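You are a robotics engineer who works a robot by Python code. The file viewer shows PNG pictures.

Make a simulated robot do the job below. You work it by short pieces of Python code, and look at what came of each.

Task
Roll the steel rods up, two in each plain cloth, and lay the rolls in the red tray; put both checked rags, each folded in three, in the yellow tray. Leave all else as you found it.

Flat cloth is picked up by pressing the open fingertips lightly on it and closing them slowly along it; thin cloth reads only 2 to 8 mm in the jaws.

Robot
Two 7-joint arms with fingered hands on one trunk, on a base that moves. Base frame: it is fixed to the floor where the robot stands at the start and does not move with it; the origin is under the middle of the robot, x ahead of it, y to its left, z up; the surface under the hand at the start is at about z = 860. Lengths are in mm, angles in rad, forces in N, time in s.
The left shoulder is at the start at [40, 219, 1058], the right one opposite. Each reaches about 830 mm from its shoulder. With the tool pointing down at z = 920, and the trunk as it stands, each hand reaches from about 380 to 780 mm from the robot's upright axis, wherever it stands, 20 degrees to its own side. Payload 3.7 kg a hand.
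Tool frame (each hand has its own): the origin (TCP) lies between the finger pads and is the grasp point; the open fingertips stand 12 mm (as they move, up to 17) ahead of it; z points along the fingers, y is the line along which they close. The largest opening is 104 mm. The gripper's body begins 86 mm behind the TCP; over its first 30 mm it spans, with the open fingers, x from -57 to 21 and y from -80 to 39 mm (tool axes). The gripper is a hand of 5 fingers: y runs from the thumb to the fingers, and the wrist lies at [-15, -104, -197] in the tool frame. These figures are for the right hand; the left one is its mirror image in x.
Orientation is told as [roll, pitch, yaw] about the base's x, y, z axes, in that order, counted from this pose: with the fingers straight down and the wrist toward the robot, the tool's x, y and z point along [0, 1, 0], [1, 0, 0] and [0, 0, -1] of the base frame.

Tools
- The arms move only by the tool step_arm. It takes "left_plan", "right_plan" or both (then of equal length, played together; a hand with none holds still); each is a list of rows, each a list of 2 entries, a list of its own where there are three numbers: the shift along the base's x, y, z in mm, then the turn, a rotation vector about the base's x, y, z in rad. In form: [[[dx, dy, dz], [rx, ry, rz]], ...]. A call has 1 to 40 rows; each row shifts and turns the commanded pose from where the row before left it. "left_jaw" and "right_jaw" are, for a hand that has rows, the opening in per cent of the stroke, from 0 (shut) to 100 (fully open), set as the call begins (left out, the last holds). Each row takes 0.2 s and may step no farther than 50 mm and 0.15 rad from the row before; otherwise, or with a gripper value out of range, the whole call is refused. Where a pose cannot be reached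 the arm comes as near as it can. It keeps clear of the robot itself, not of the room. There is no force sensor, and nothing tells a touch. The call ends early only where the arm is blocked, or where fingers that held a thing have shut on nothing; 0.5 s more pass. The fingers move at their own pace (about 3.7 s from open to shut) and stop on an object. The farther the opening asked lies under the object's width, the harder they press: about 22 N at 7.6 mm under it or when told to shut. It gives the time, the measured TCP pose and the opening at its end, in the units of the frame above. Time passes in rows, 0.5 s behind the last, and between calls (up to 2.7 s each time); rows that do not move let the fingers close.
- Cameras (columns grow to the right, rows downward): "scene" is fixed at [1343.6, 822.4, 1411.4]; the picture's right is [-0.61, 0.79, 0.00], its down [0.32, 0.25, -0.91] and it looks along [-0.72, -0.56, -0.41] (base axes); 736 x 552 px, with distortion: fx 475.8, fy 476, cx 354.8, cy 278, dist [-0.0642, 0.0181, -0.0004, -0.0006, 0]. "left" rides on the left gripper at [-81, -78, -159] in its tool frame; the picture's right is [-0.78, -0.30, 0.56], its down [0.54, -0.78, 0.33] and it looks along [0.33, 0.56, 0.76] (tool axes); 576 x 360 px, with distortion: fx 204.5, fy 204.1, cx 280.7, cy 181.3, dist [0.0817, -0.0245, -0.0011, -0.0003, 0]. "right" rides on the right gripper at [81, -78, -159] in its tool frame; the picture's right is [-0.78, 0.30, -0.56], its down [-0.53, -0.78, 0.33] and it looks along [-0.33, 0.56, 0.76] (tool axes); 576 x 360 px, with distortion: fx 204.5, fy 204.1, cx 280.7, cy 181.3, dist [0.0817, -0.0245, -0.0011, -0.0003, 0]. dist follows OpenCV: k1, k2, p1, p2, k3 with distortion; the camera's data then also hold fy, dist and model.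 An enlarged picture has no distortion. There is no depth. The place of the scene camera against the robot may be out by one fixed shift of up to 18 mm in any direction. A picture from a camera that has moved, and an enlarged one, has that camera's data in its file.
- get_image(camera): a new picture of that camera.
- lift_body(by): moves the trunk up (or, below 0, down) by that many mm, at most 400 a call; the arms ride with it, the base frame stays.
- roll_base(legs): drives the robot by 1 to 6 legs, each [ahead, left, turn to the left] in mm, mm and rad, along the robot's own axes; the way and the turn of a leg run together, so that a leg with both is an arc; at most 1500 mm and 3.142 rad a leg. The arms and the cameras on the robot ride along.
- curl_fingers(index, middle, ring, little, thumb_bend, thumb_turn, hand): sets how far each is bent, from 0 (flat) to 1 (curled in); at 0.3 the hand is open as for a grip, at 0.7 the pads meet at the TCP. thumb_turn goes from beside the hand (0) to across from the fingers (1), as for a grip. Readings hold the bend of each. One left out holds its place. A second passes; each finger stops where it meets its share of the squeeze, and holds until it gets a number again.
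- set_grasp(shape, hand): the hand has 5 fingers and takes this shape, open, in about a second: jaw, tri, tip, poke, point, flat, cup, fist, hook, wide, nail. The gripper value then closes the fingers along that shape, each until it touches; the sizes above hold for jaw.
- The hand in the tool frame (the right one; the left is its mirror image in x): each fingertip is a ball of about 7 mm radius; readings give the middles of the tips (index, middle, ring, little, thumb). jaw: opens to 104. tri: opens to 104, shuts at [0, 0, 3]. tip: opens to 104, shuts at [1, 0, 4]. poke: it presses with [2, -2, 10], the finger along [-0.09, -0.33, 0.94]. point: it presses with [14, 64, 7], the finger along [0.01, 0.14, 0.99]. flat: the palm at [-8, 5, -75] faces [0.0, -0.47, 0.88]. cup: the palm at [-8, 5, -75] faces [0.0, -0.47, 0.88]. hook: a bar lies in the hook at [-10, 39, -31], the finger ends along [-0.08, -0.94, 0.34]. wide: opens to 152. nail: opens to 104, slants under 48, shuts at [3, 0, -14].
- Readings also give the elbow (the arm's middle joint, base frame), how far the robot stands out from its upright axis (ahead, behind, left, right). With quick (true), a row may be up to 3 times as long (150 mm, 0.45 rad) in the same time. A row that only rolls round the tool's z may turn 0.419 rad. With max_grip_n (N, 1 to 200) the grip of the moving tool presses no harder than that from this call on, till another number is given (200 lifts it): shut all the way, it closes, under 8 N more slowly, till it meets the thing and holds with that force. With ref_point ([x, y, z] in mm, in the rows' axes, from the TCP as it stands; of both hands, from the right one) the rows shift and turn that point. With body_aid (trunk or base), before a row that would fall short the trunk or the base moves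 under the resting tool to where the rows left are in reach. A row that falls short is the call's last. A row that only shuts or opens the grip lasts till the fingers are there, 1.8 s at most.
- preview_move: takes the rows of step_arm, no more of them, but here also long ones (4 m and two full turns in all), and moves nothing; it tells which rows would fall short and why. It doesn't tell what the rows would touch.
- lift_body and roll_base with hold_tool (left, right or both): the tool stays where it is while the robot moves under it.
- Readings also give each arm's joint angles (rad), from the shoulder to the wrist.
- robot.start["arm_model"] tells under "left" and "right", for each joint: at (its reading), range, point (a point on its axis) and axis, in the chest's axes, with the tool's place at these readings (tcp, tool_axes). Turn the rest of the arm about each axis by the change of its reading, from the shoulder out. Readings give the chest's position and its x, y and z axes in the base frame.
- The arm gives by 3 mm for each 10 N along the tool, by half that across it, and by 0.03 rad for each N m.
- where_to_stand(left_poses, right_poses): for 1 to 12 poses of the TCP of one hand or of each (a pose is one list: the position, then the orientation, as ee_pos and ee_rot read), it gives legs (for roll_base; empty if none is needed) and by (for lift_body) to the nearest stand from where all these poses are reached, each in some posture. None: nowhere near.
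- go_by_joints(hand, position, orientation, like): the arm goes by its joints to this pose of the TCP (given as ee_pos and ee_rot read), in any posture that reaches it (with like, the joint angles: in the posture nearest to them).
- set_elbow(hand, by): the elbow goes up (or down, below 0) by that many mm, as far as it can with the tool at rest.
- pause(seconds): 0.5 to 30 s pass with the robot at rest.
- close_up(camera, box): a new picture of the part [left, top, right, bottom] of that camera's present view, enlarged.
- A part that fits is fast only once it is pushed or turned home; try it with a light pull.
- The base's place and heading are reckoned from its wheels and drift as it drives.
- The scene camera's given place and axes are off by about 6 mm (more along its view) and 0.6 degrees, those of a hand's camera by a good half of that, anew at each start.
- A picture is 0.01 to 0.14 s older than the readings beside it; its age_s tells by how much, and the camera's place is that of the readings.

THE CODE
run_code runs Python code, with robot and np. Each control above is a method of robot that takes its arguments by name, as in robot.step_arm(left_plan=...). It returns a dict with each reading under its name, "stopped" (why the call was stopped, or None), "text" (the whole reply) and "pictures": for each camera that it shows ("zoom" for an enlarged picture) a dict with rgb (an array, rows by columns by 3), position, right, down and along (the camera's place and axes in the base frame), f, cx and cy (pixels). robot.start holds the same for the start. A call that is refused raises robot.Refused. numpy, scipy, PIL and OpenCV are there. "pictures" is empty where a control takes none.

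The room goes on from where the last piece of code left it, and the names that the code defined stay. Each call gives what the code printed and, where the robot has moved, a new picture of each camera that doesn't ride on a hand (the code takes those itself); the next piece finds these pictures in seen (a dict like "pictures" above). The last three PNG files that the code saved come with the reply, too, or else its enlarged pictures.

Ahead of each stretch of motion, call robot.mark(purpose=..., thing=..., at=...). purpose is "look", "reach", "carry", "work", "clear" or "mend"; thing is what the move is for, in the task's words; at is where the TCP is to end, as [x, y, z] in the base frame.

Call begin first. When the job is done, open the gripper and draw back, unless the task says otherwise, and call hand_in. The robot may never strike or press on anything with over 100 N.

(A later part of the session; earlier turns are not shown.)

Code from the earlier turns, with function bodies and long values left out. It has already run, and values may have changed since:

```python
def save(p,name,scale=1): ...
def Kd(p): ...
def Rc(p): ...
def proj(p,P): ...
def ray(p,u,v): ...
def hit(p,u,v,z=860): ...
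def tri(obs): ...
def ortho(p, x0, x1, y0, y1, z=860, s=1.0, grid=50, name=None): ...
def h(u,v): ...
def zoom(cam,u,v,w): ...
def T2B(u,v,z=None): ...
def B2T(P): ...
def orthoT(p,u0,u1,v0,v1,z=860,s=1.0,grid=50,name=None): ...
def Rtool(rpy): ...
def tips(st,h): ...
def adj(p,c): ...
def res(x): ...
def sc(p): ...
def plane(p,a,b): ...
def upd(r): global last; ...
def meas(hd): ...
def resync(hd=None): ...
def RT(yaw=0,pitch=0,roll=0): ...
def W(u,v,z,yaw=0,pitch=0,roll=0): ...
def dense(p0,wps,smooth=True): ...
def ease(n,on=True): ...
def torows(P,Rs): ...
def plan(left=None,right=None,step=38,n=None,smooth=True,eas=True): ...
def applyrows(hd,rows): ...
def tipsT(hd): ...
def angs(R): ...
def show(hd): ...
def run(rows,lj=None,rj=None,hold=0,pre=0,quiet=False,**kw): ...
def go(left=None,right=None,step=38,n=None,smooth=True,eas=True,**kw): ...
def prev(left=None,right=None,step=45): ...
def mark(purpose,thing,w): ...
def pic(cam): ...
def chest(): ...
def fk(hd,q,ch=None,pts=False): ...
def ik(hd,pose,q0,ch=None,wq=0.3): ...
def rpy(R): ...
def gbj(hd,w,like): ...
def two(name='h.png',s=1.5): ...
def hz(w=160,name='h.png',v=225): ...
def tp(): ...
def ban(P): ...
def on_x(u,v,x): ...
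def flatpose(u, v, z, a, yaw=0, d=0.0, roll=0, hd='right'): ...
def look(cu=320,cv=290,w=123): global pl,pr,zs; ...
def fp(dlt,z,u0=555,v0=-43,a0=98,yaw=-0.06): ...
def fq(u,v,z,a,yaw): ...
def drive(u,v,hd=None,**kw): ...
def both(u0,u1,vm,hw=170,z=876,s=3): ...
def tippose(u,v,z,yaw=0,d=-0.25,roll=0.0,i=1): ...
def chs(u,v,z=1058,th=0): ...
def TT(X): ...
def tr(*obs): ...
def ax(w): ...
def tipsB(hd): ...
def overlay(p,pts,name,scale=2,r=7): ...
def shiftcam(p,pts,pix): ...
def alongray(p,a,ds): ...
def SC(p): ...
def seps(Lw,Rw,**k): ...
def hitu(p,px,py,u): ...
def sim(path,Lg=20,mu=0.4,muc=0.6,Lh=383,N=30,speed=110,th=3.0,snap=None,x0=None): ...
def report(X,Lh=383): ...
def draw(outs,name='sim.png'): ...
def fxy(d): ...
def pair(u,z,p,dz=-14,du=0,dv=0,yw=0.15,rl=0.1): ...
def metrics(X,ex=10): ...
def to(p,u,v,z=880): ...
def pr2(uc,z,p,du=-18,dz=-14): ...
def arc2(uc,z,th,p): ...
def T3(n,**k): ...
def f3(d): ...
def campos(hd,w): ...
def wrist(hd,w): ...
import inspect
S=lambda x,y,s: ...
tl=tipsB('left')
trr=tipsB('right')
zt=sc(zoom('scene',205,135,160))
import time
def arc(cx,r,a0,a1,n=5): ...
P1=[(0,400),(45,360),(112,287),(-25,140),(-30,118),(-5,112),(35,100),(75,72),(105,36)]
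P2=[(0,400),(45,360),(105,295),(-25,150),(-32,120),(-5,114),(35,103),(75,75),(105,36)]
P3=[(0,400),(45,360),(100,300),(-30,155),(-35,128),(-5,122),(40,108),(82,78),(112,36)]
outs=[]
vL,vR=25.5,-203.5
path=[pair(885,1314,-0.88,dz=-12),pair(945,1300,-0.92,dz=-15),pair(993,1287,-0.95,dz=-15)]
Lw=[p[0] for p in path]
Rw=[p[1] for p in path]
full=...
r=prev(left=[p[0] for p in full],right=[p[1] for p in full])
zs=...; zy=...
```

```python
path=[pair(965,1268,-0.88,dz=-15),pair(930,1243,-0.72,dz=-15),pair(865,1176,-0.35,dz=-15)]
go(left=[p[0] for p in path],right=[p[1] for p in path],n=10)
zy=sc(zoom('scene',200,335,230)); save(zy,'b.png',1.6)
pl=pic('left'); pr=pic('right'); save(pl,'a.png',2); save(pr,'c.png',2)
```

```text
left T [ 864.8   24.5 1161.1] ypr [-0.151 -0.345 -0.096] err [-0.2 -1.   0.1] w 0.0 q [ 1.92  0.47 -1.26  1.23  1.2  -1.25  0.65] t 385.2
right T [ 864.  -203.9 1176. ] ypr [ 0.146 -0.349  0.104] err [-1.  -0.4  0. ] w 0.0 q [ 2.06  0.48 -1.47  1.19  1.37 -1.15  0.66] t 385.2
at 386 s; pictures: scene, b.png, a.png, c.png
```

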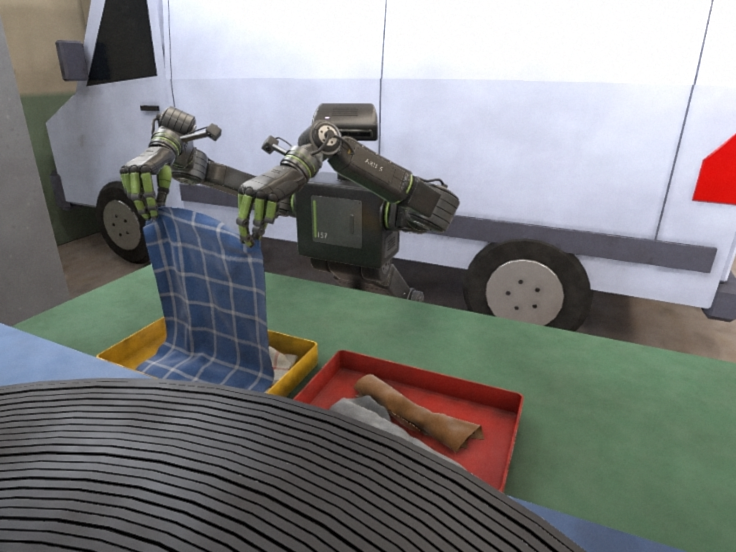

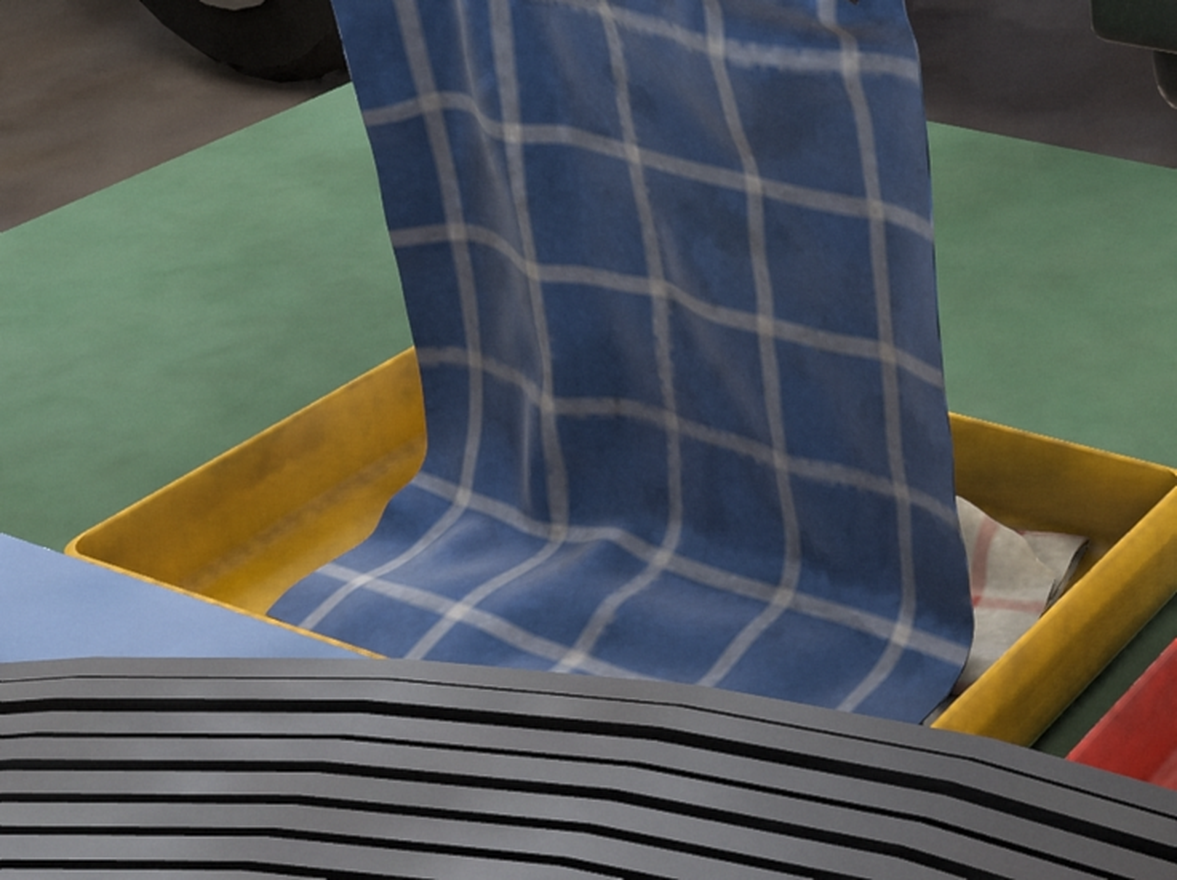

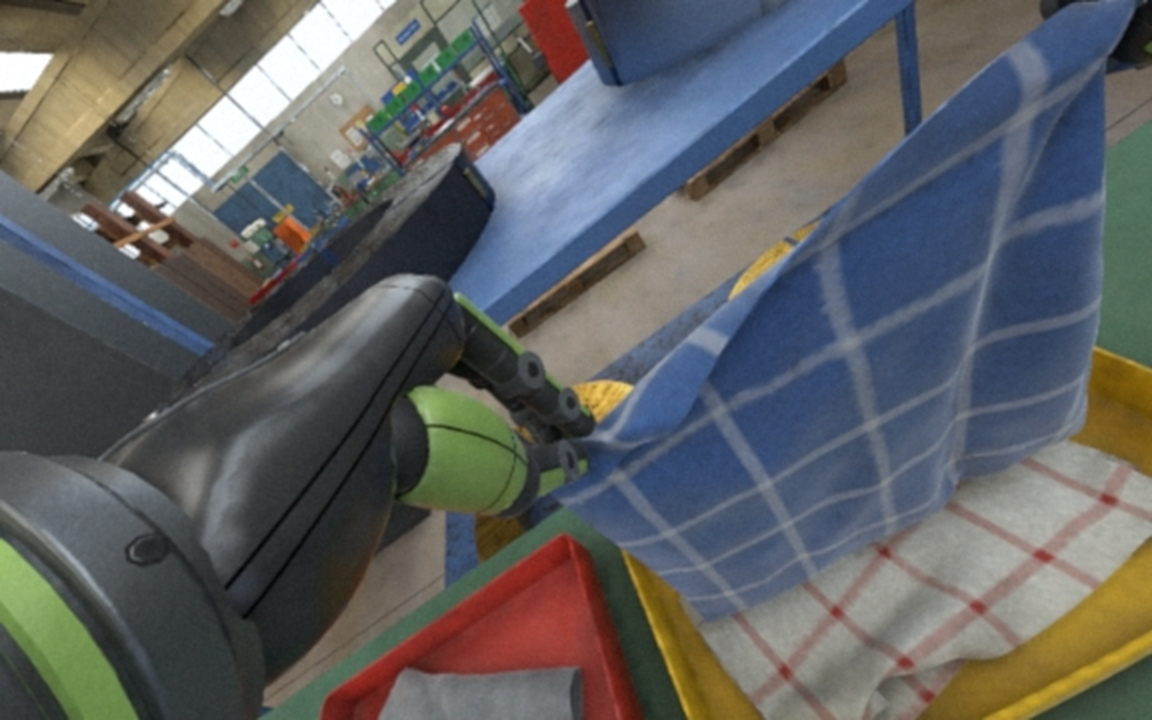

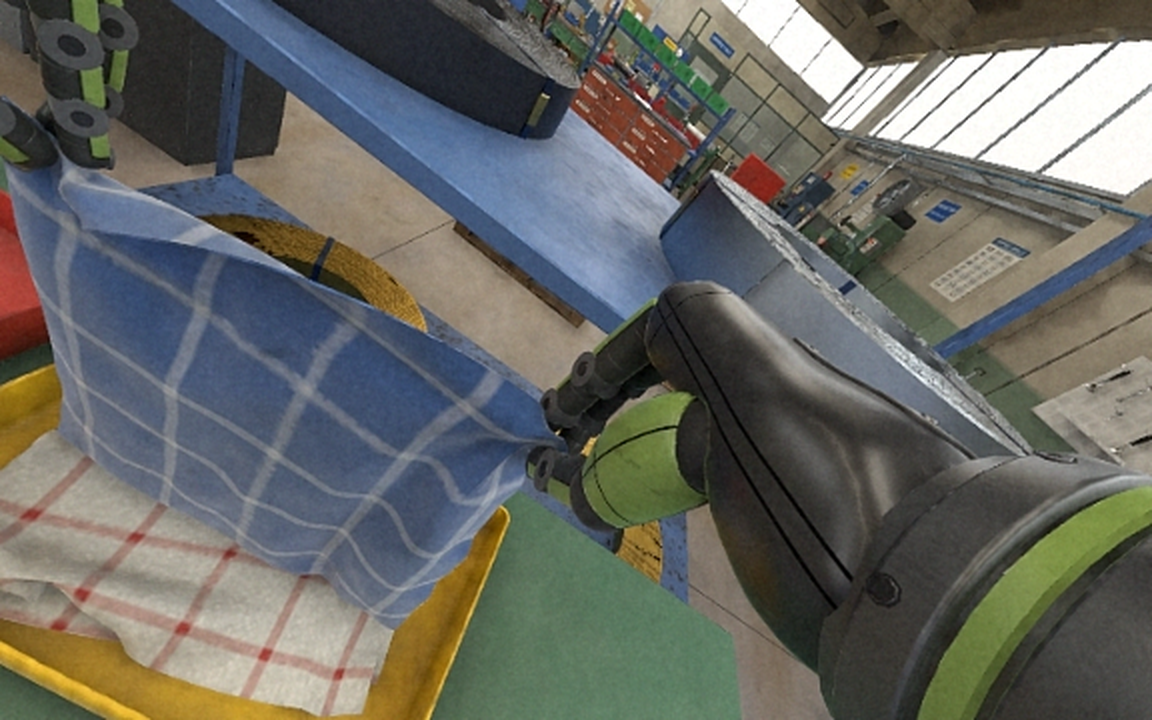

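```python
for k,p_ in {'r7c1':(362,580),'r7c2':(462,607),'r7c3':(572,660),'botR':(268,612),'r6c1':(465,500),'r6c2':(560,533),'r6c3':(665,558),'r6c4':(783,598),'r6c5':(902,638)}.items():
    print(k,[TT(hit(zy,*S(*p_,1.6),z=z_)).round(0) for z_ in (875,885,895)])
# stripes r4, r5 seen from both sides
for k,a,b in [('r5c5',(902,492),(85,440)),('r5c4',(780,462),(167,480)),('r5c3',(673,420),(245,535)),('r4c5',(888,350),(78,402)),('r4c4',(765,325),(172,452)),('r4c3',(658,288),(255,505)),('r3c4',(753,185),(178,395)),('r3c3',(632,152),(273,462))]:
    print(k,tr((zy,*S(*a,1.6)),(pr,*S(*b,2))))
orthoT(zy,730,1040,-310,140,z=882,s=2.2,name='b.png')
```

```text
r7c1 [array([ 926., -198.,  875.]), array([ 937., -184.,  885.]), array([ 947., -171.,  895.])]
r7c2 [array([ 924., -146.,  875.]), array([ 934., -134.,  885.]), array([ 944., -122.,  895.])]
r7c3 [array([932., -81., 875.]), array([943., -70., 885.]), array([953., -59., 895.])]
botR [array([ 959., -214.,  875.]), array([ 969., -200.,  885.]), array([ 979., -187.,  895.])]
r6c1 [array([ 862., -205.,  875.]), array([ 874., -192.,  885.]), array([ 885., -178.,  895.])]
r6c2 [array([ 865., -149.,  875.]), array([ 876., -137.,  885.]), array([ 888., -125.,  895.])]
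r6c3 [array([861., -96., 875.]), array([872., -85., 885.]), array([884., -74., 895.])]
r6c4 [array([864., -34., 875.]), array([875., -23., 885.]), array([887., -13., 895.])]
r6c5 [array([866.,  26., 875.]), array([878.,  35., 885.]), array([889.,  45., 895.])]
r5c5 (array([861.8,  27.9, 939.4]), array([1.2, 1.2]))
r5c4 (array([864.3, -26.8, 940.5]), array([0.2, 0.2]))
r5c3 (array([856.5, -89. , 940.1]), array([2.1, 2.1]))
r4c5 (array([855.3,  21.5, 996.2]), array([1.8, 1.8]))
r4c4 (array([856.9, -34.1, 995.6]), array([1.1, 1.1]))
r4c3 (array([852.2, -91.2, 997.4]), array([1.7, 1.7]))
r3c4 (array([ 856.6,  -33.6, 1054.8]), array([1.9, 1.9]))
r3c3 (array([ 851.4,  -94.3, 1055.4]), array([0.4, 0.4]))
at 386 s; pictures: b.png
```

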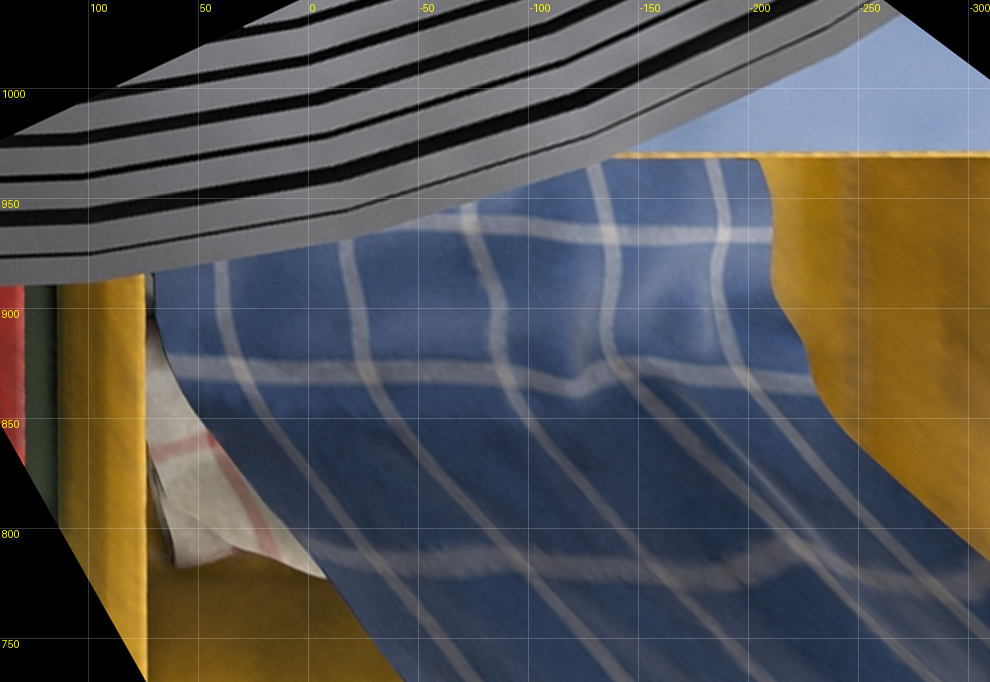

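```python
a=zoom('right',75,300,170); save(a,'a.png',2)
b=zoom('left',470,300,190); save(b,'b.png',2)
orthoT(pr,740,900,-260,120,z=880,s=3,name='c.png')
```

```text
at 386 s; pictures: a.png, b.png, c.png
```

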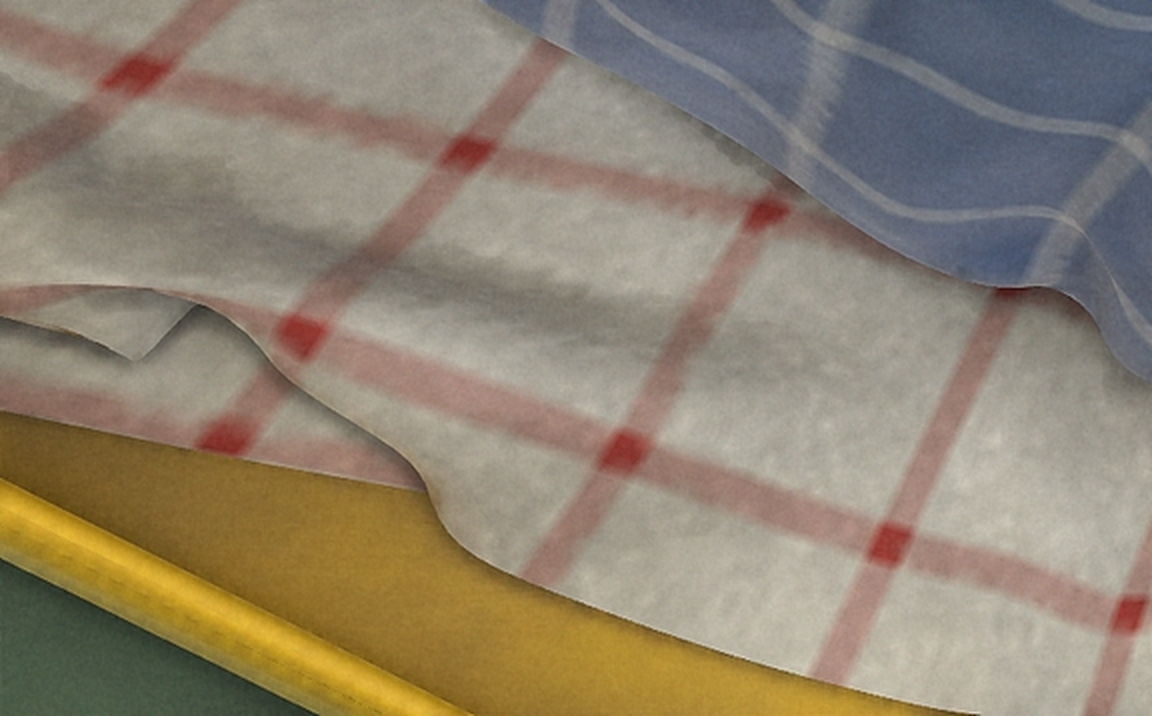

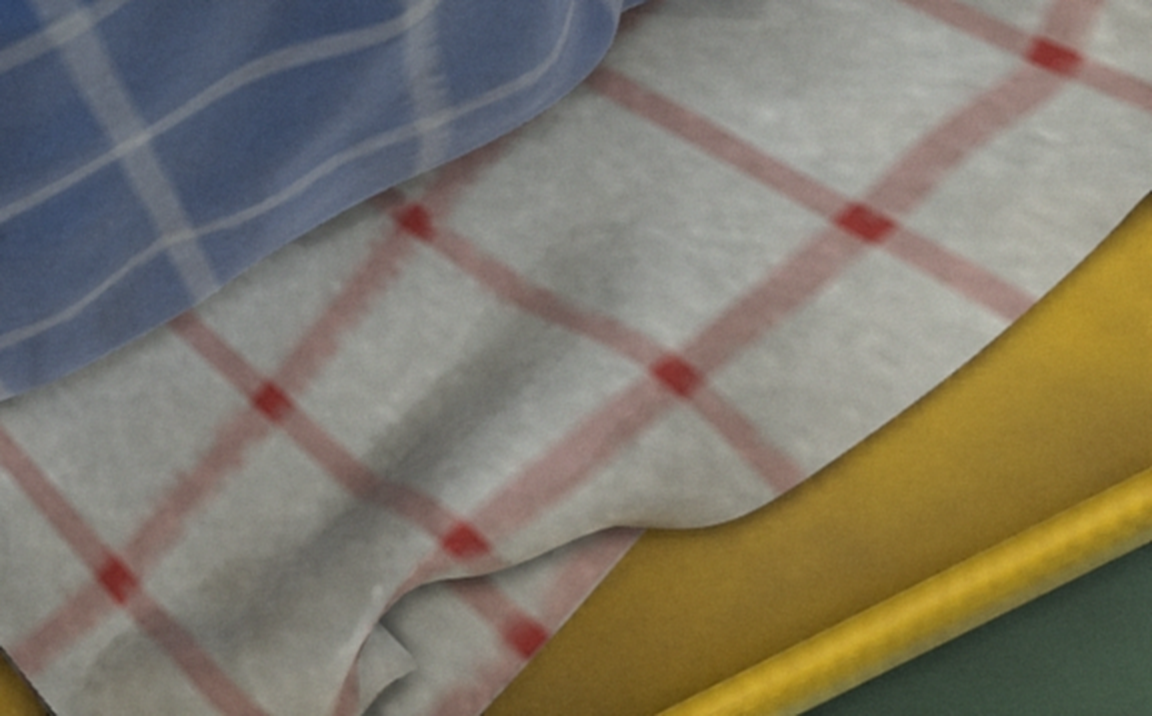

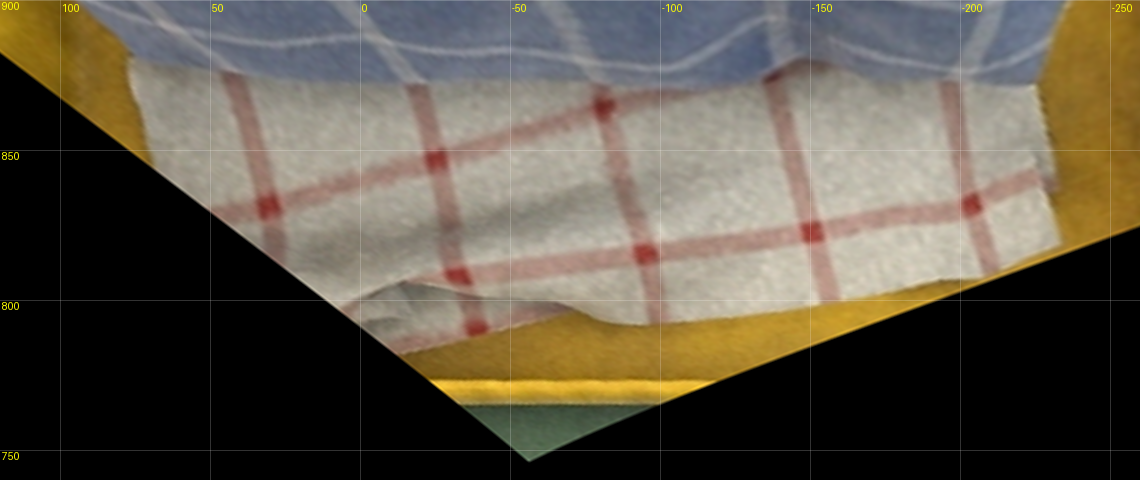

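```python
def toP(L): return [(953-u,z-882) for u,z in L]
base=[(975,1282),(930,1243),(865,1176)]
C=[base+[(992,1026),(996,1000),(975,992),(940,984),(900,960),(868,920)],
   base+[(858,1160),(992,1022),(1000,985),(975,985),(940,978),(905,958),(875,920)],
   base+[(858,1160),(990,1015),(1002,970),(985,972),(950,975),(910,958),(878,920)]]
outs=[]
for c in C:
    o=sim(toP(c),Lg=15,mu=0.45,Lh=393,N=40); outs.append(o); m=metrics(o[-1]); print('hem,f1,f2,end u',947-m[:4],'layers',m[4:])
    X=o[2]; print(' stage2 hem',947-X[0,0],947-X[-1,0], X[[0,9,15,-1,-10,-16]].round(0).tolist())
draw(outs,'a.png')
```

```text
hem,f1,f2,end u [966. 854. 960. 852.] layers [112. 106. 108.]
 stage2 hem 966.3677084238066 986.0015929193332 [[-19.0, 1.0], [34.0, 1.0], [87.0, 11.0], [-39.0, 144.0], [-34.0, 56.0], [-8.0, 7.0]]
hem,f1,f2,end u [966. 854. 960. 859.] layers [112. 106. 101.]
 stage2 hem 967.049191138488 852.0191872455986 [[-20.0, 1.0], [35.0, 1.0], [78.0, 32.0], [95.0, 278.0], [90.0, 189.0], [87.0, 130.0]]
hem,f1,f2,end u [965. 848. 960. 862.] layers [117. 112.  98.]
 stage2 hem 967.049191138488 852.0185412967602 [[-20.0, 1.0], [35.0, 1.0], [78.0, 32.0], [95.0, 278.0], [90.0, 189.0], [87.0, 130.0]]
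at 386 s; pictures: a.png
```

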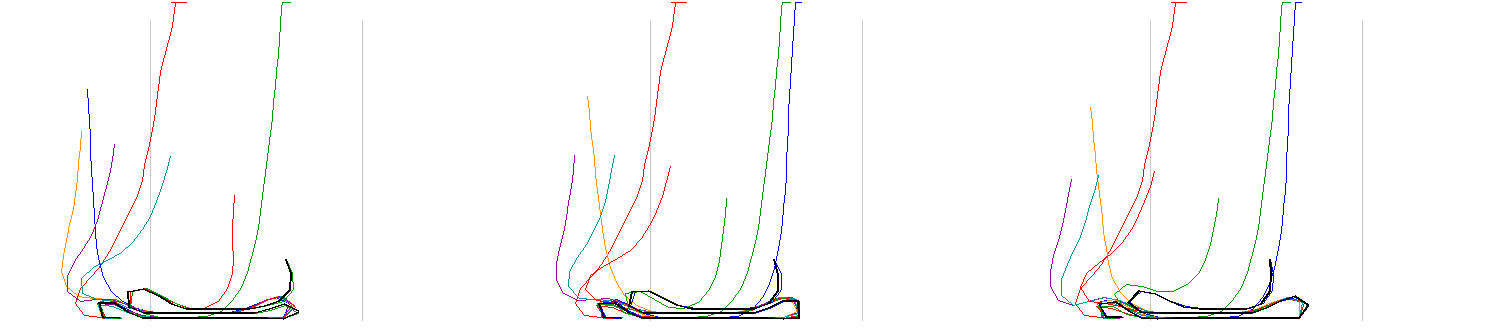

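```python
C=[base+[(842,1150),(985,1010),(992,980),(965,984),(930,977),(900,958),(872,920)],
   base+[(836,1140),(985,1005),(990,978),(965,982),(930,975),(900,957),(872,920)],
   base+[(842,1150),(975,1020),(995,982),(965,984),(930,977),(900,958),(872,920)]]
outs=[]
for N,Lg in((14,15),(14,10),(40,10)):
  for c in C:
    o=sim(toP(c),Lg=Lg,mu=0.5,Lh=393,N=N); m=metrics(o[-1]); print(N,Lg,'hem,f1,f2,end u',947-m[:4],'layers',m[4:])
    if (N,Lg)==(14,15): outs.append(o)
draw(outs,'a.png')
```

```text
14 15 hem,f1,f2,end u [975. 806. 945. 856.] layers [169. 139.  89.]
14 15 hem,f1,f2,end u [971. 802. 942. 856.] layers [169. 140.  86.]
14 15 hem,f1,f2,end u [972. 803. 943. 856.] layers [169. 140.  87.]
14 10 hem,f1,f2,end u [960. 848. 960. 856.] layers [112. 112. 104.]
14 10 hem,f1,f2,end u [960. 848. 960. 856.] layers [112. 112. 104.]
14 10 hem,f1,f2,end u [960. 848. 960. 856.] layers [112. 112. 104.]
40 10 hem,f1,f2,end u [965. 840. 954. 856.] layers [125. 114.  98.]
40 10 hem,f1,f2,end u [965. 840. 954. 856.] layers [125. 114.  98.]
40 10 hem,f1,f2,end u [965. 840. 954. 856.] layers [125. 114.  98.]
at 386 s; pictures: a.png
```

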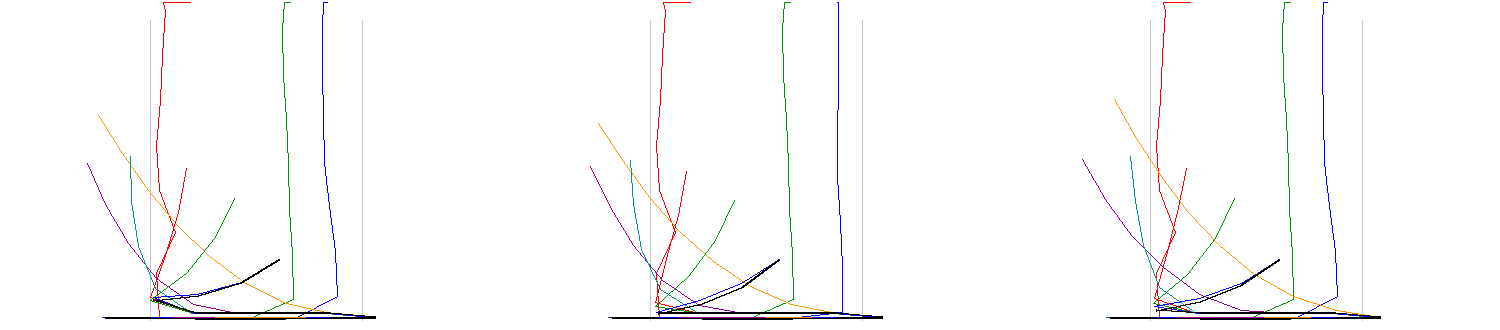

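```python
path=[pair(853,1160,-0.33,dz=-15),pair(868,1135,-0.36,dz=-15),pair(915,1088,-0.4,dz=-15),pair(950,1052,-0.42,dz=-15)]
Lw=[p[0] for p in path]; Rw=[p[1] for p in path]
mark('work','blue checked rag, fold in three in the yellow tray',W(990,vR,985))
go(left=Lw,right=Rw,n=10)
zy=sc(zoom('scene',200,335,230)); save(zy,'b.png',1.6)
pl=pic('left'); pr=pic('right'); save(pl,'a.png',2); save(pr,'c.png',2)
```

```text
left T [ 950.6   24.3 1036.8] ypr [-0.153 -0.415 -0.103] err [ 0.6 -1.2 -0.2] w 0.0 q [ 1.68  0.42 -1.34  1.08  1.05 -0.89  0.63] t 388.6
right T [ 949.6 -204.4 1051.5] ypr [ 0.153 -0.422  0.099] err [-0.4 -0.9 -0.5] w 0.0 q [ 1.82  0.44 -1.57  1.08  1.21 -0.8   0.68] t 388.6
at 389 s; pictures: scene, b.png, a.png, c.png
```

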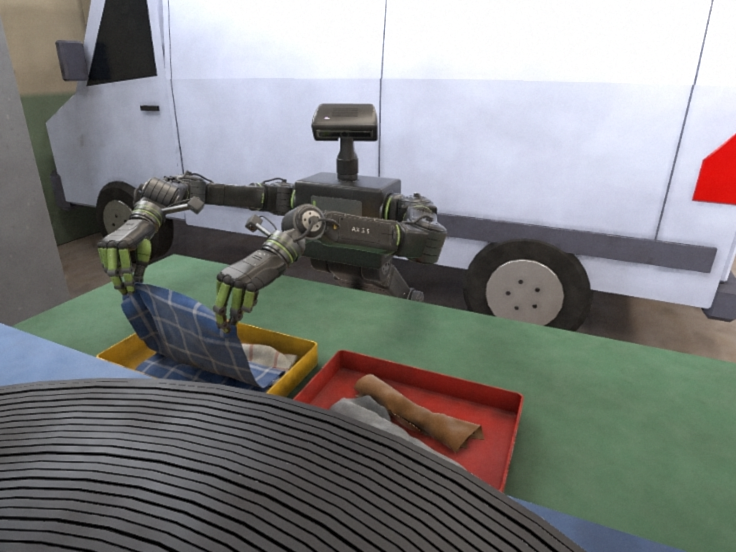

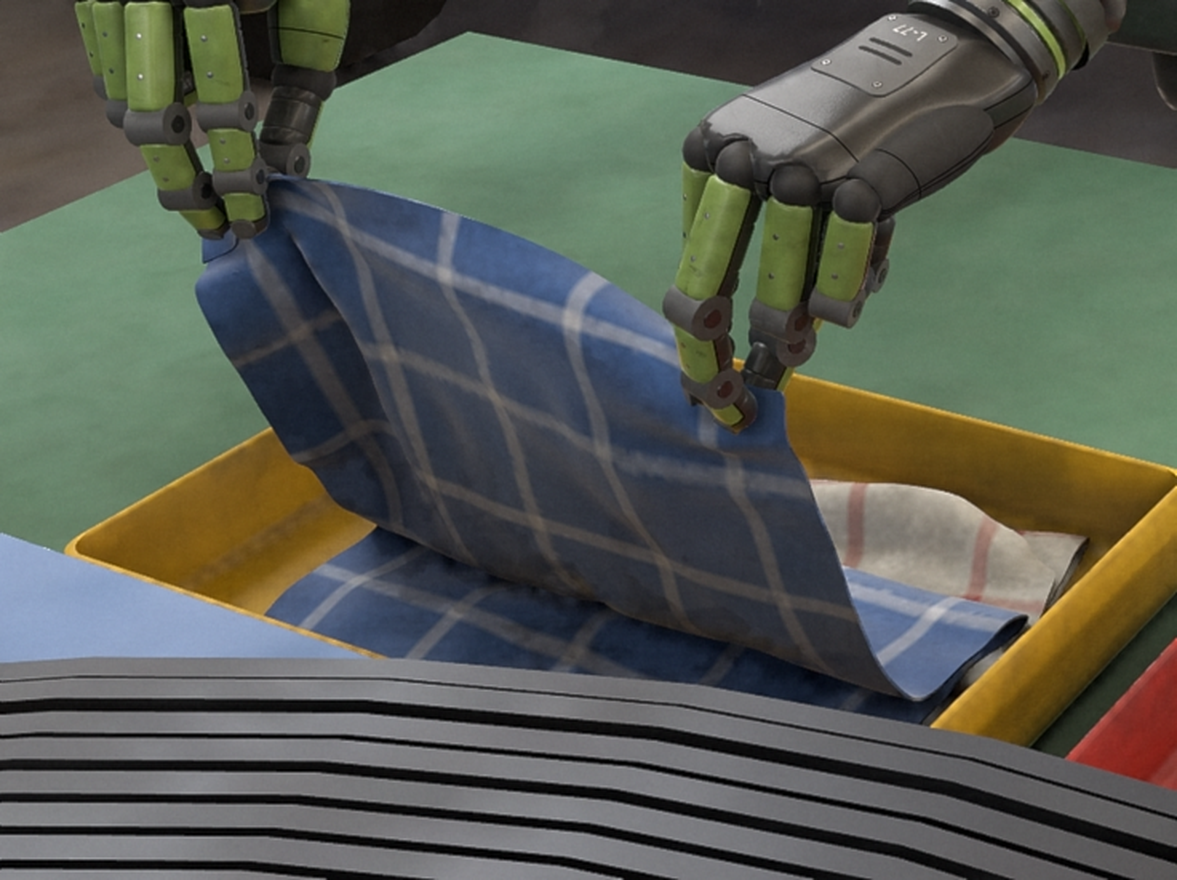

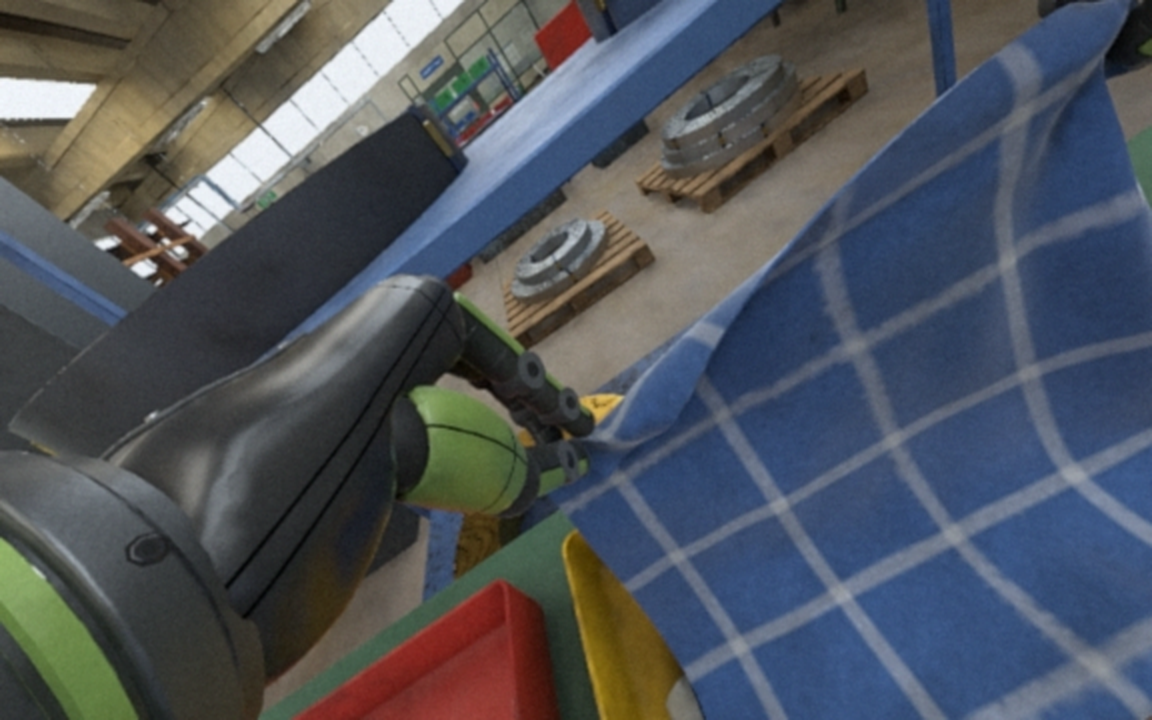

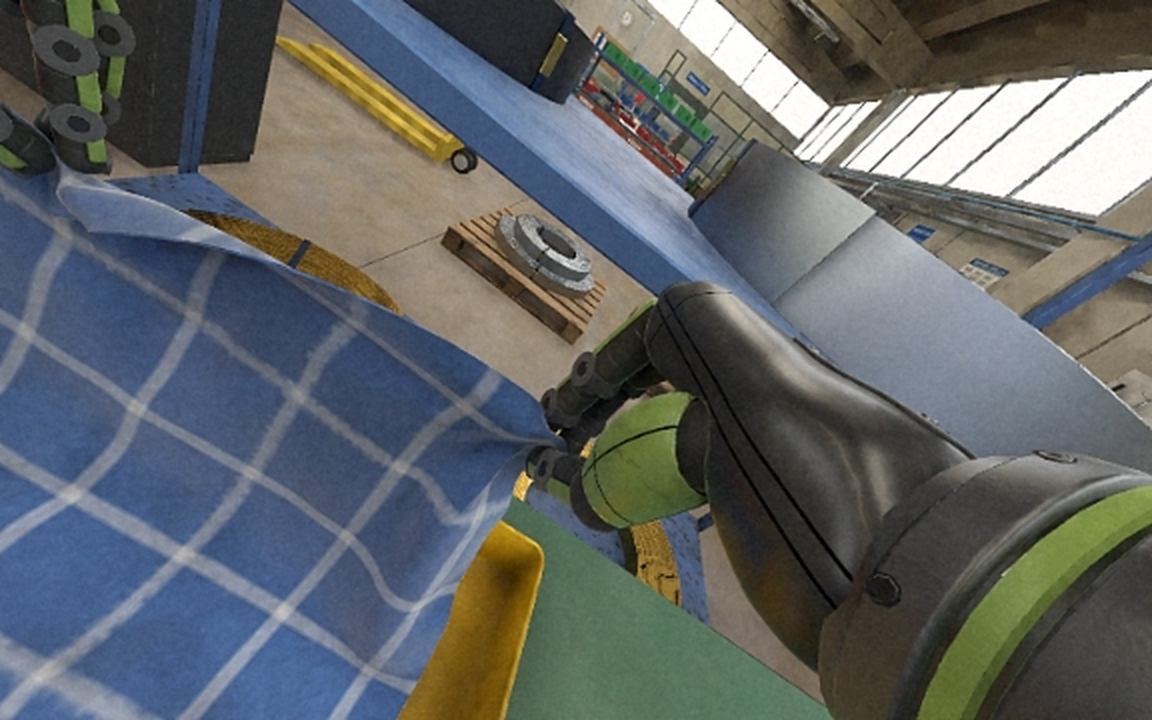

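```python
for k,a,b in [('r2c5',(740,478),(620,478)),('r3c5',(782,600),(678,557)),('r4c5',(812,675),(740,648)),('r2c4',(605,452),(722,415)),('r3c4',(662,562),(780,507)),('r2c3',(498,400),(855,347)),('r3c3',(535,522),(893,440)),('r4c3',(568,585),(955,535))]:
    print(k,tr((zy,*S(*a,1.6)),(pl,*S(*b,2))))
for k,p_ in {'creaseL':(1028,620),'r5c5':(940,610),'crease mid':(848,568),'bottomL':(915,698)}.items():
    print(k,[TT(hit(zy,*S(*p_,1.6),z=z_)).round(0) for z_ in (882,888,894)])
for k,p_ in {'r5c3':(1093,660),'r4c3':(955,535),'r4c2':(1072,478),'r4c4':(838,595),'r4c5':(740,648)}.items():
    print(k,[TT(hit(pl,*S(*p_,2),z=z_)).round(0) for z_ in (888,894,900)])
z2=sc(zoom('scene',262,375,80)); save(z2,'a.png',1.5)
```

```text
r2c5 (array([949.2,  23. , 993.7]), array([5.1, 5.1]))
r3c5 (array([935.3,  24.4, 934.9]), array([3.9, 3.9]))
r4c5 (array([910.4,  20.7, 884.8]), array([2.3, 2.3]))
r2c4 (array([949.7, -37. , 990.7]), array([5.6, 5.6]))
r3c4 (array([931. , -35.1, 932.9]), array([4.6, 4.6]))
r2c3 (array([938.5, -97.9, 993.4]), array([6.8, 6.8]))
r3c3 (array([930.4, -97.1, 934.5]), array([5.2, 5.2]))
r4c3 (array([ 907.8, -100.3,  888.1]), array([2.3, 2.3]))
creaseL [array([843.,  70., 882.]), array([850.,  75., 888.]), array([858.,  80., 894.])]
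r5c5 [array([852.,  35., 882.]), array([859.,  41., 888.]), array([866.,  46., 894.])]
crease mid [array([843., -16., 882.]), array([850., -10., 888.]), array([858.,  -4., 894.])]
bottomL [array([904.,  60., 882.]), array([910.,  65., 888.]), array([917.,  70., 894.])]
r5c3 [array([851., -95., 888.]), array([850., -93., 894.]), array([849., -91., 900.])]
r4c3 [array([906., -98., 888.]), array([904., -96., 894.]), array([902., -95., 900.])]
r4c2 [array([ 904., -153.,  888.]), array([ 902., -150.,  894.]), array([ 900., -147.,  900.])]
r4c4 [array([907., -36., 888.]), array([905., -36., 894.]), array([903., -35., 900.])]
r4c5 [array([908.,  22., 888.]), array([905.,  21., 894.]), array([903.,  20., 900.])]
at 389 s; pictures: a.png
```

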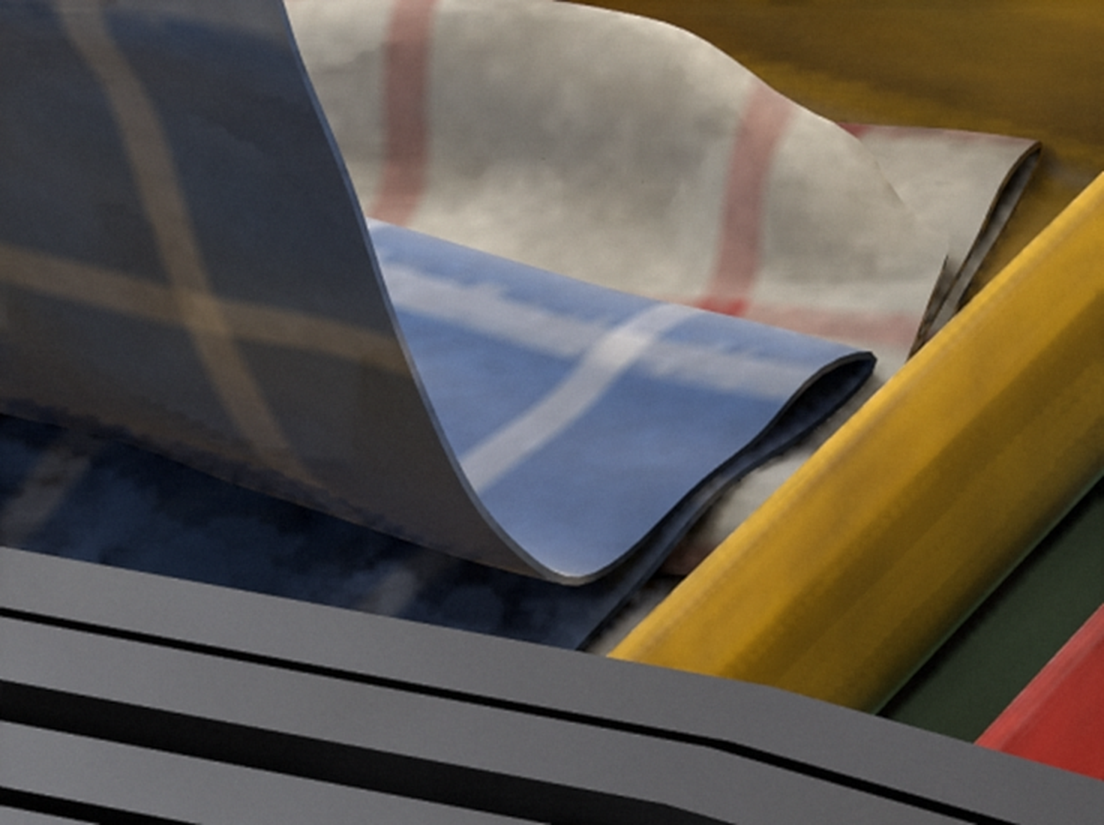

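```python
save(zoom('left',300,225,110),'a.png',2); save(zoom('right',45,80,110),'b.png',2); save(sc(zoom('scene',232,322,60)),'c.png',1.4)
tp()
```

```text
left [[950.6, 13.4, 1034.9], [957.9, 31.7, 1033.7], [941.2, 25.3, 1028.6]] [0.7, 0.7, 1.0, 1.0, 0.7, 1.0]
right [[950.1, -196.0, 1050.0], [951.7, -212.7, 1046.2], [938.6, -204.3, 1043.5]] [0.71, 0.72, 1.0, 1.0, 0.65, 1.0]
at 389 s; pictures: a.png, b.png, c.png
```

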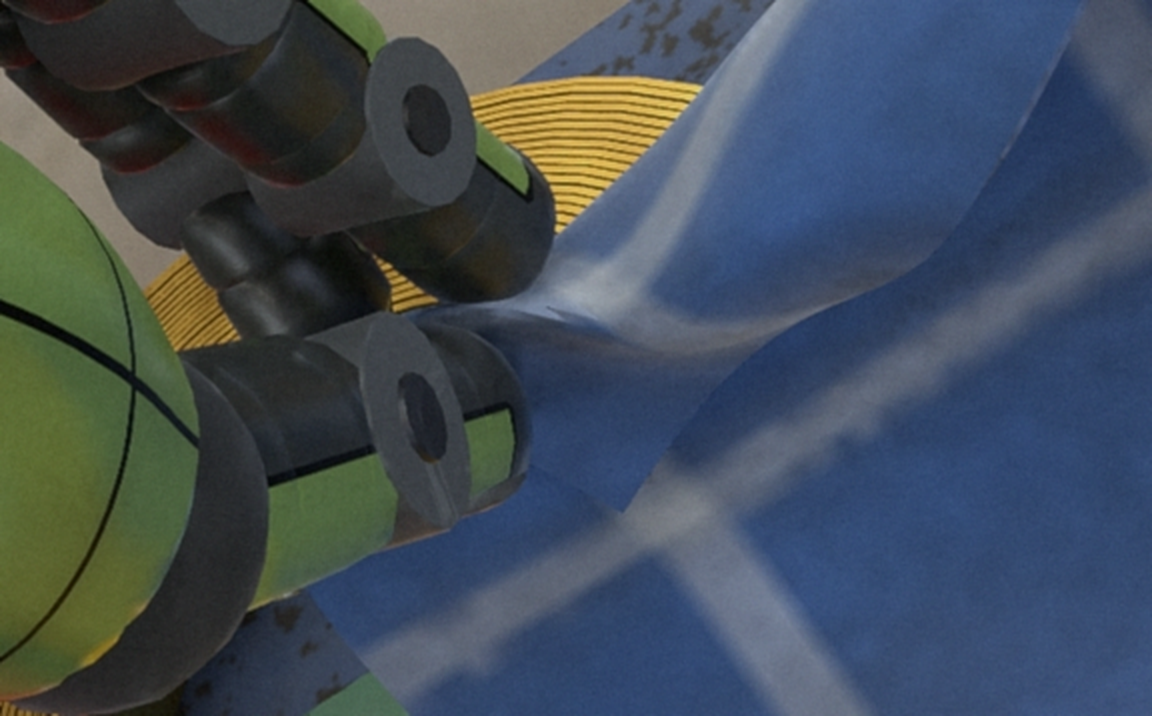

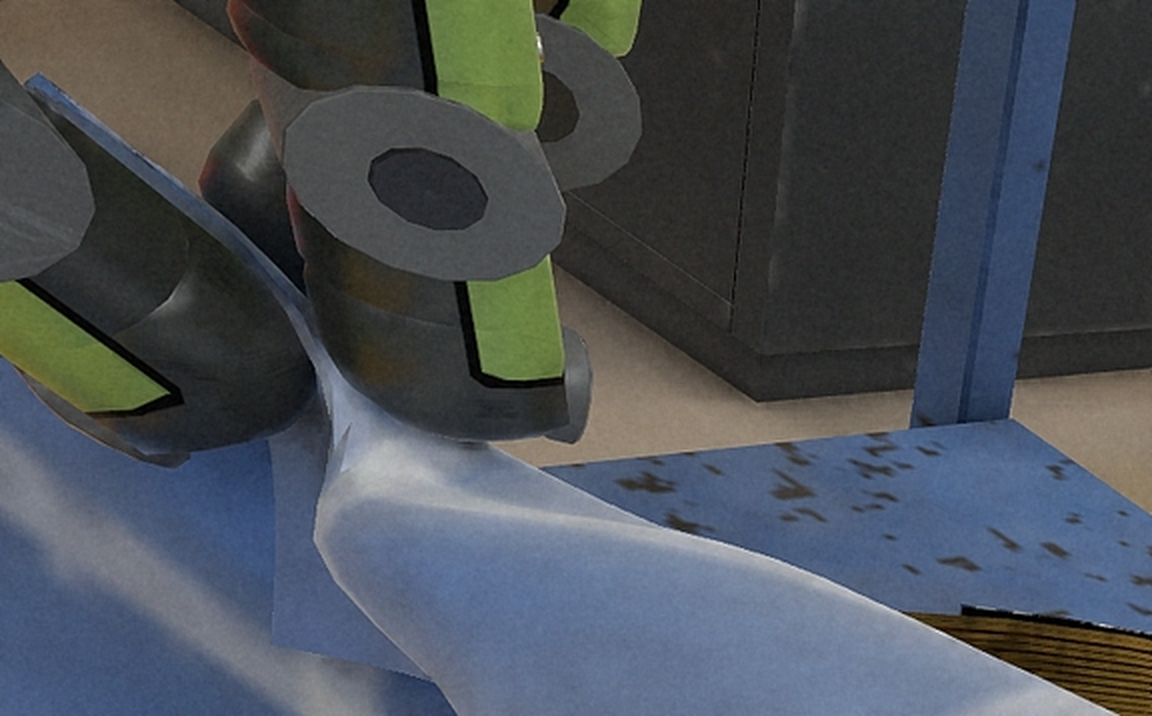

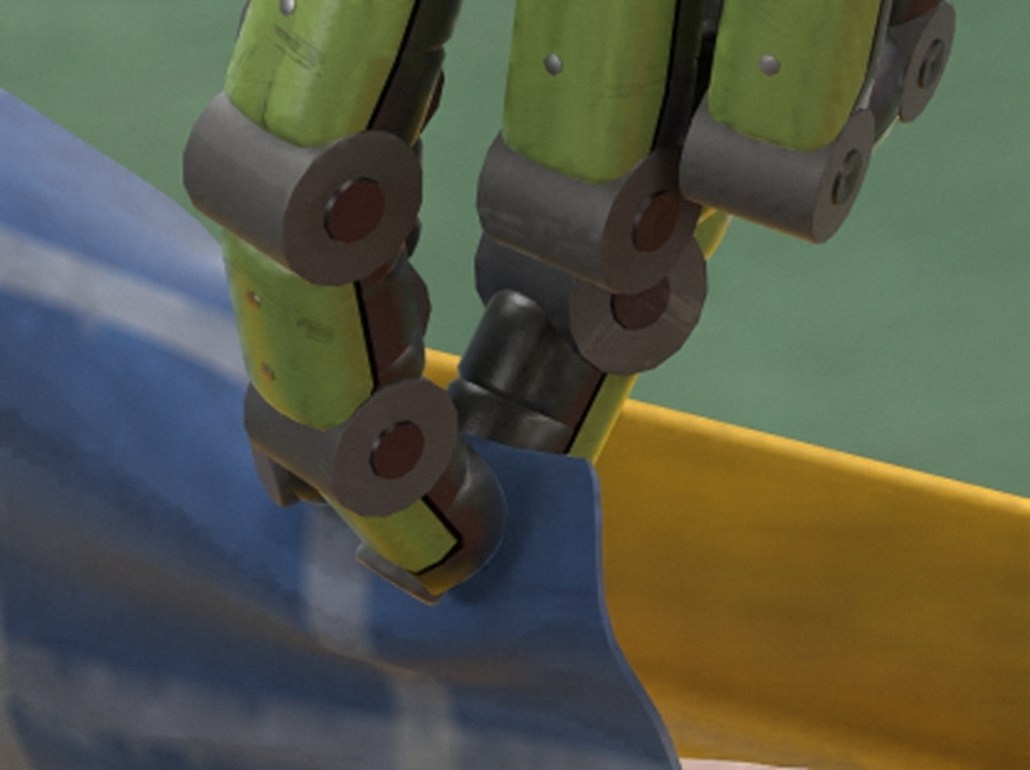

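```python
save(zoom('right',268,222,110),'a.png',2); save(zoom('left',530,35,110),'b.png',2); save(sc(zoom('scene',132,290,60)),'c.png',1.4)
```

```text
at 389 s; pictures: a.png, b.png, c.png
```

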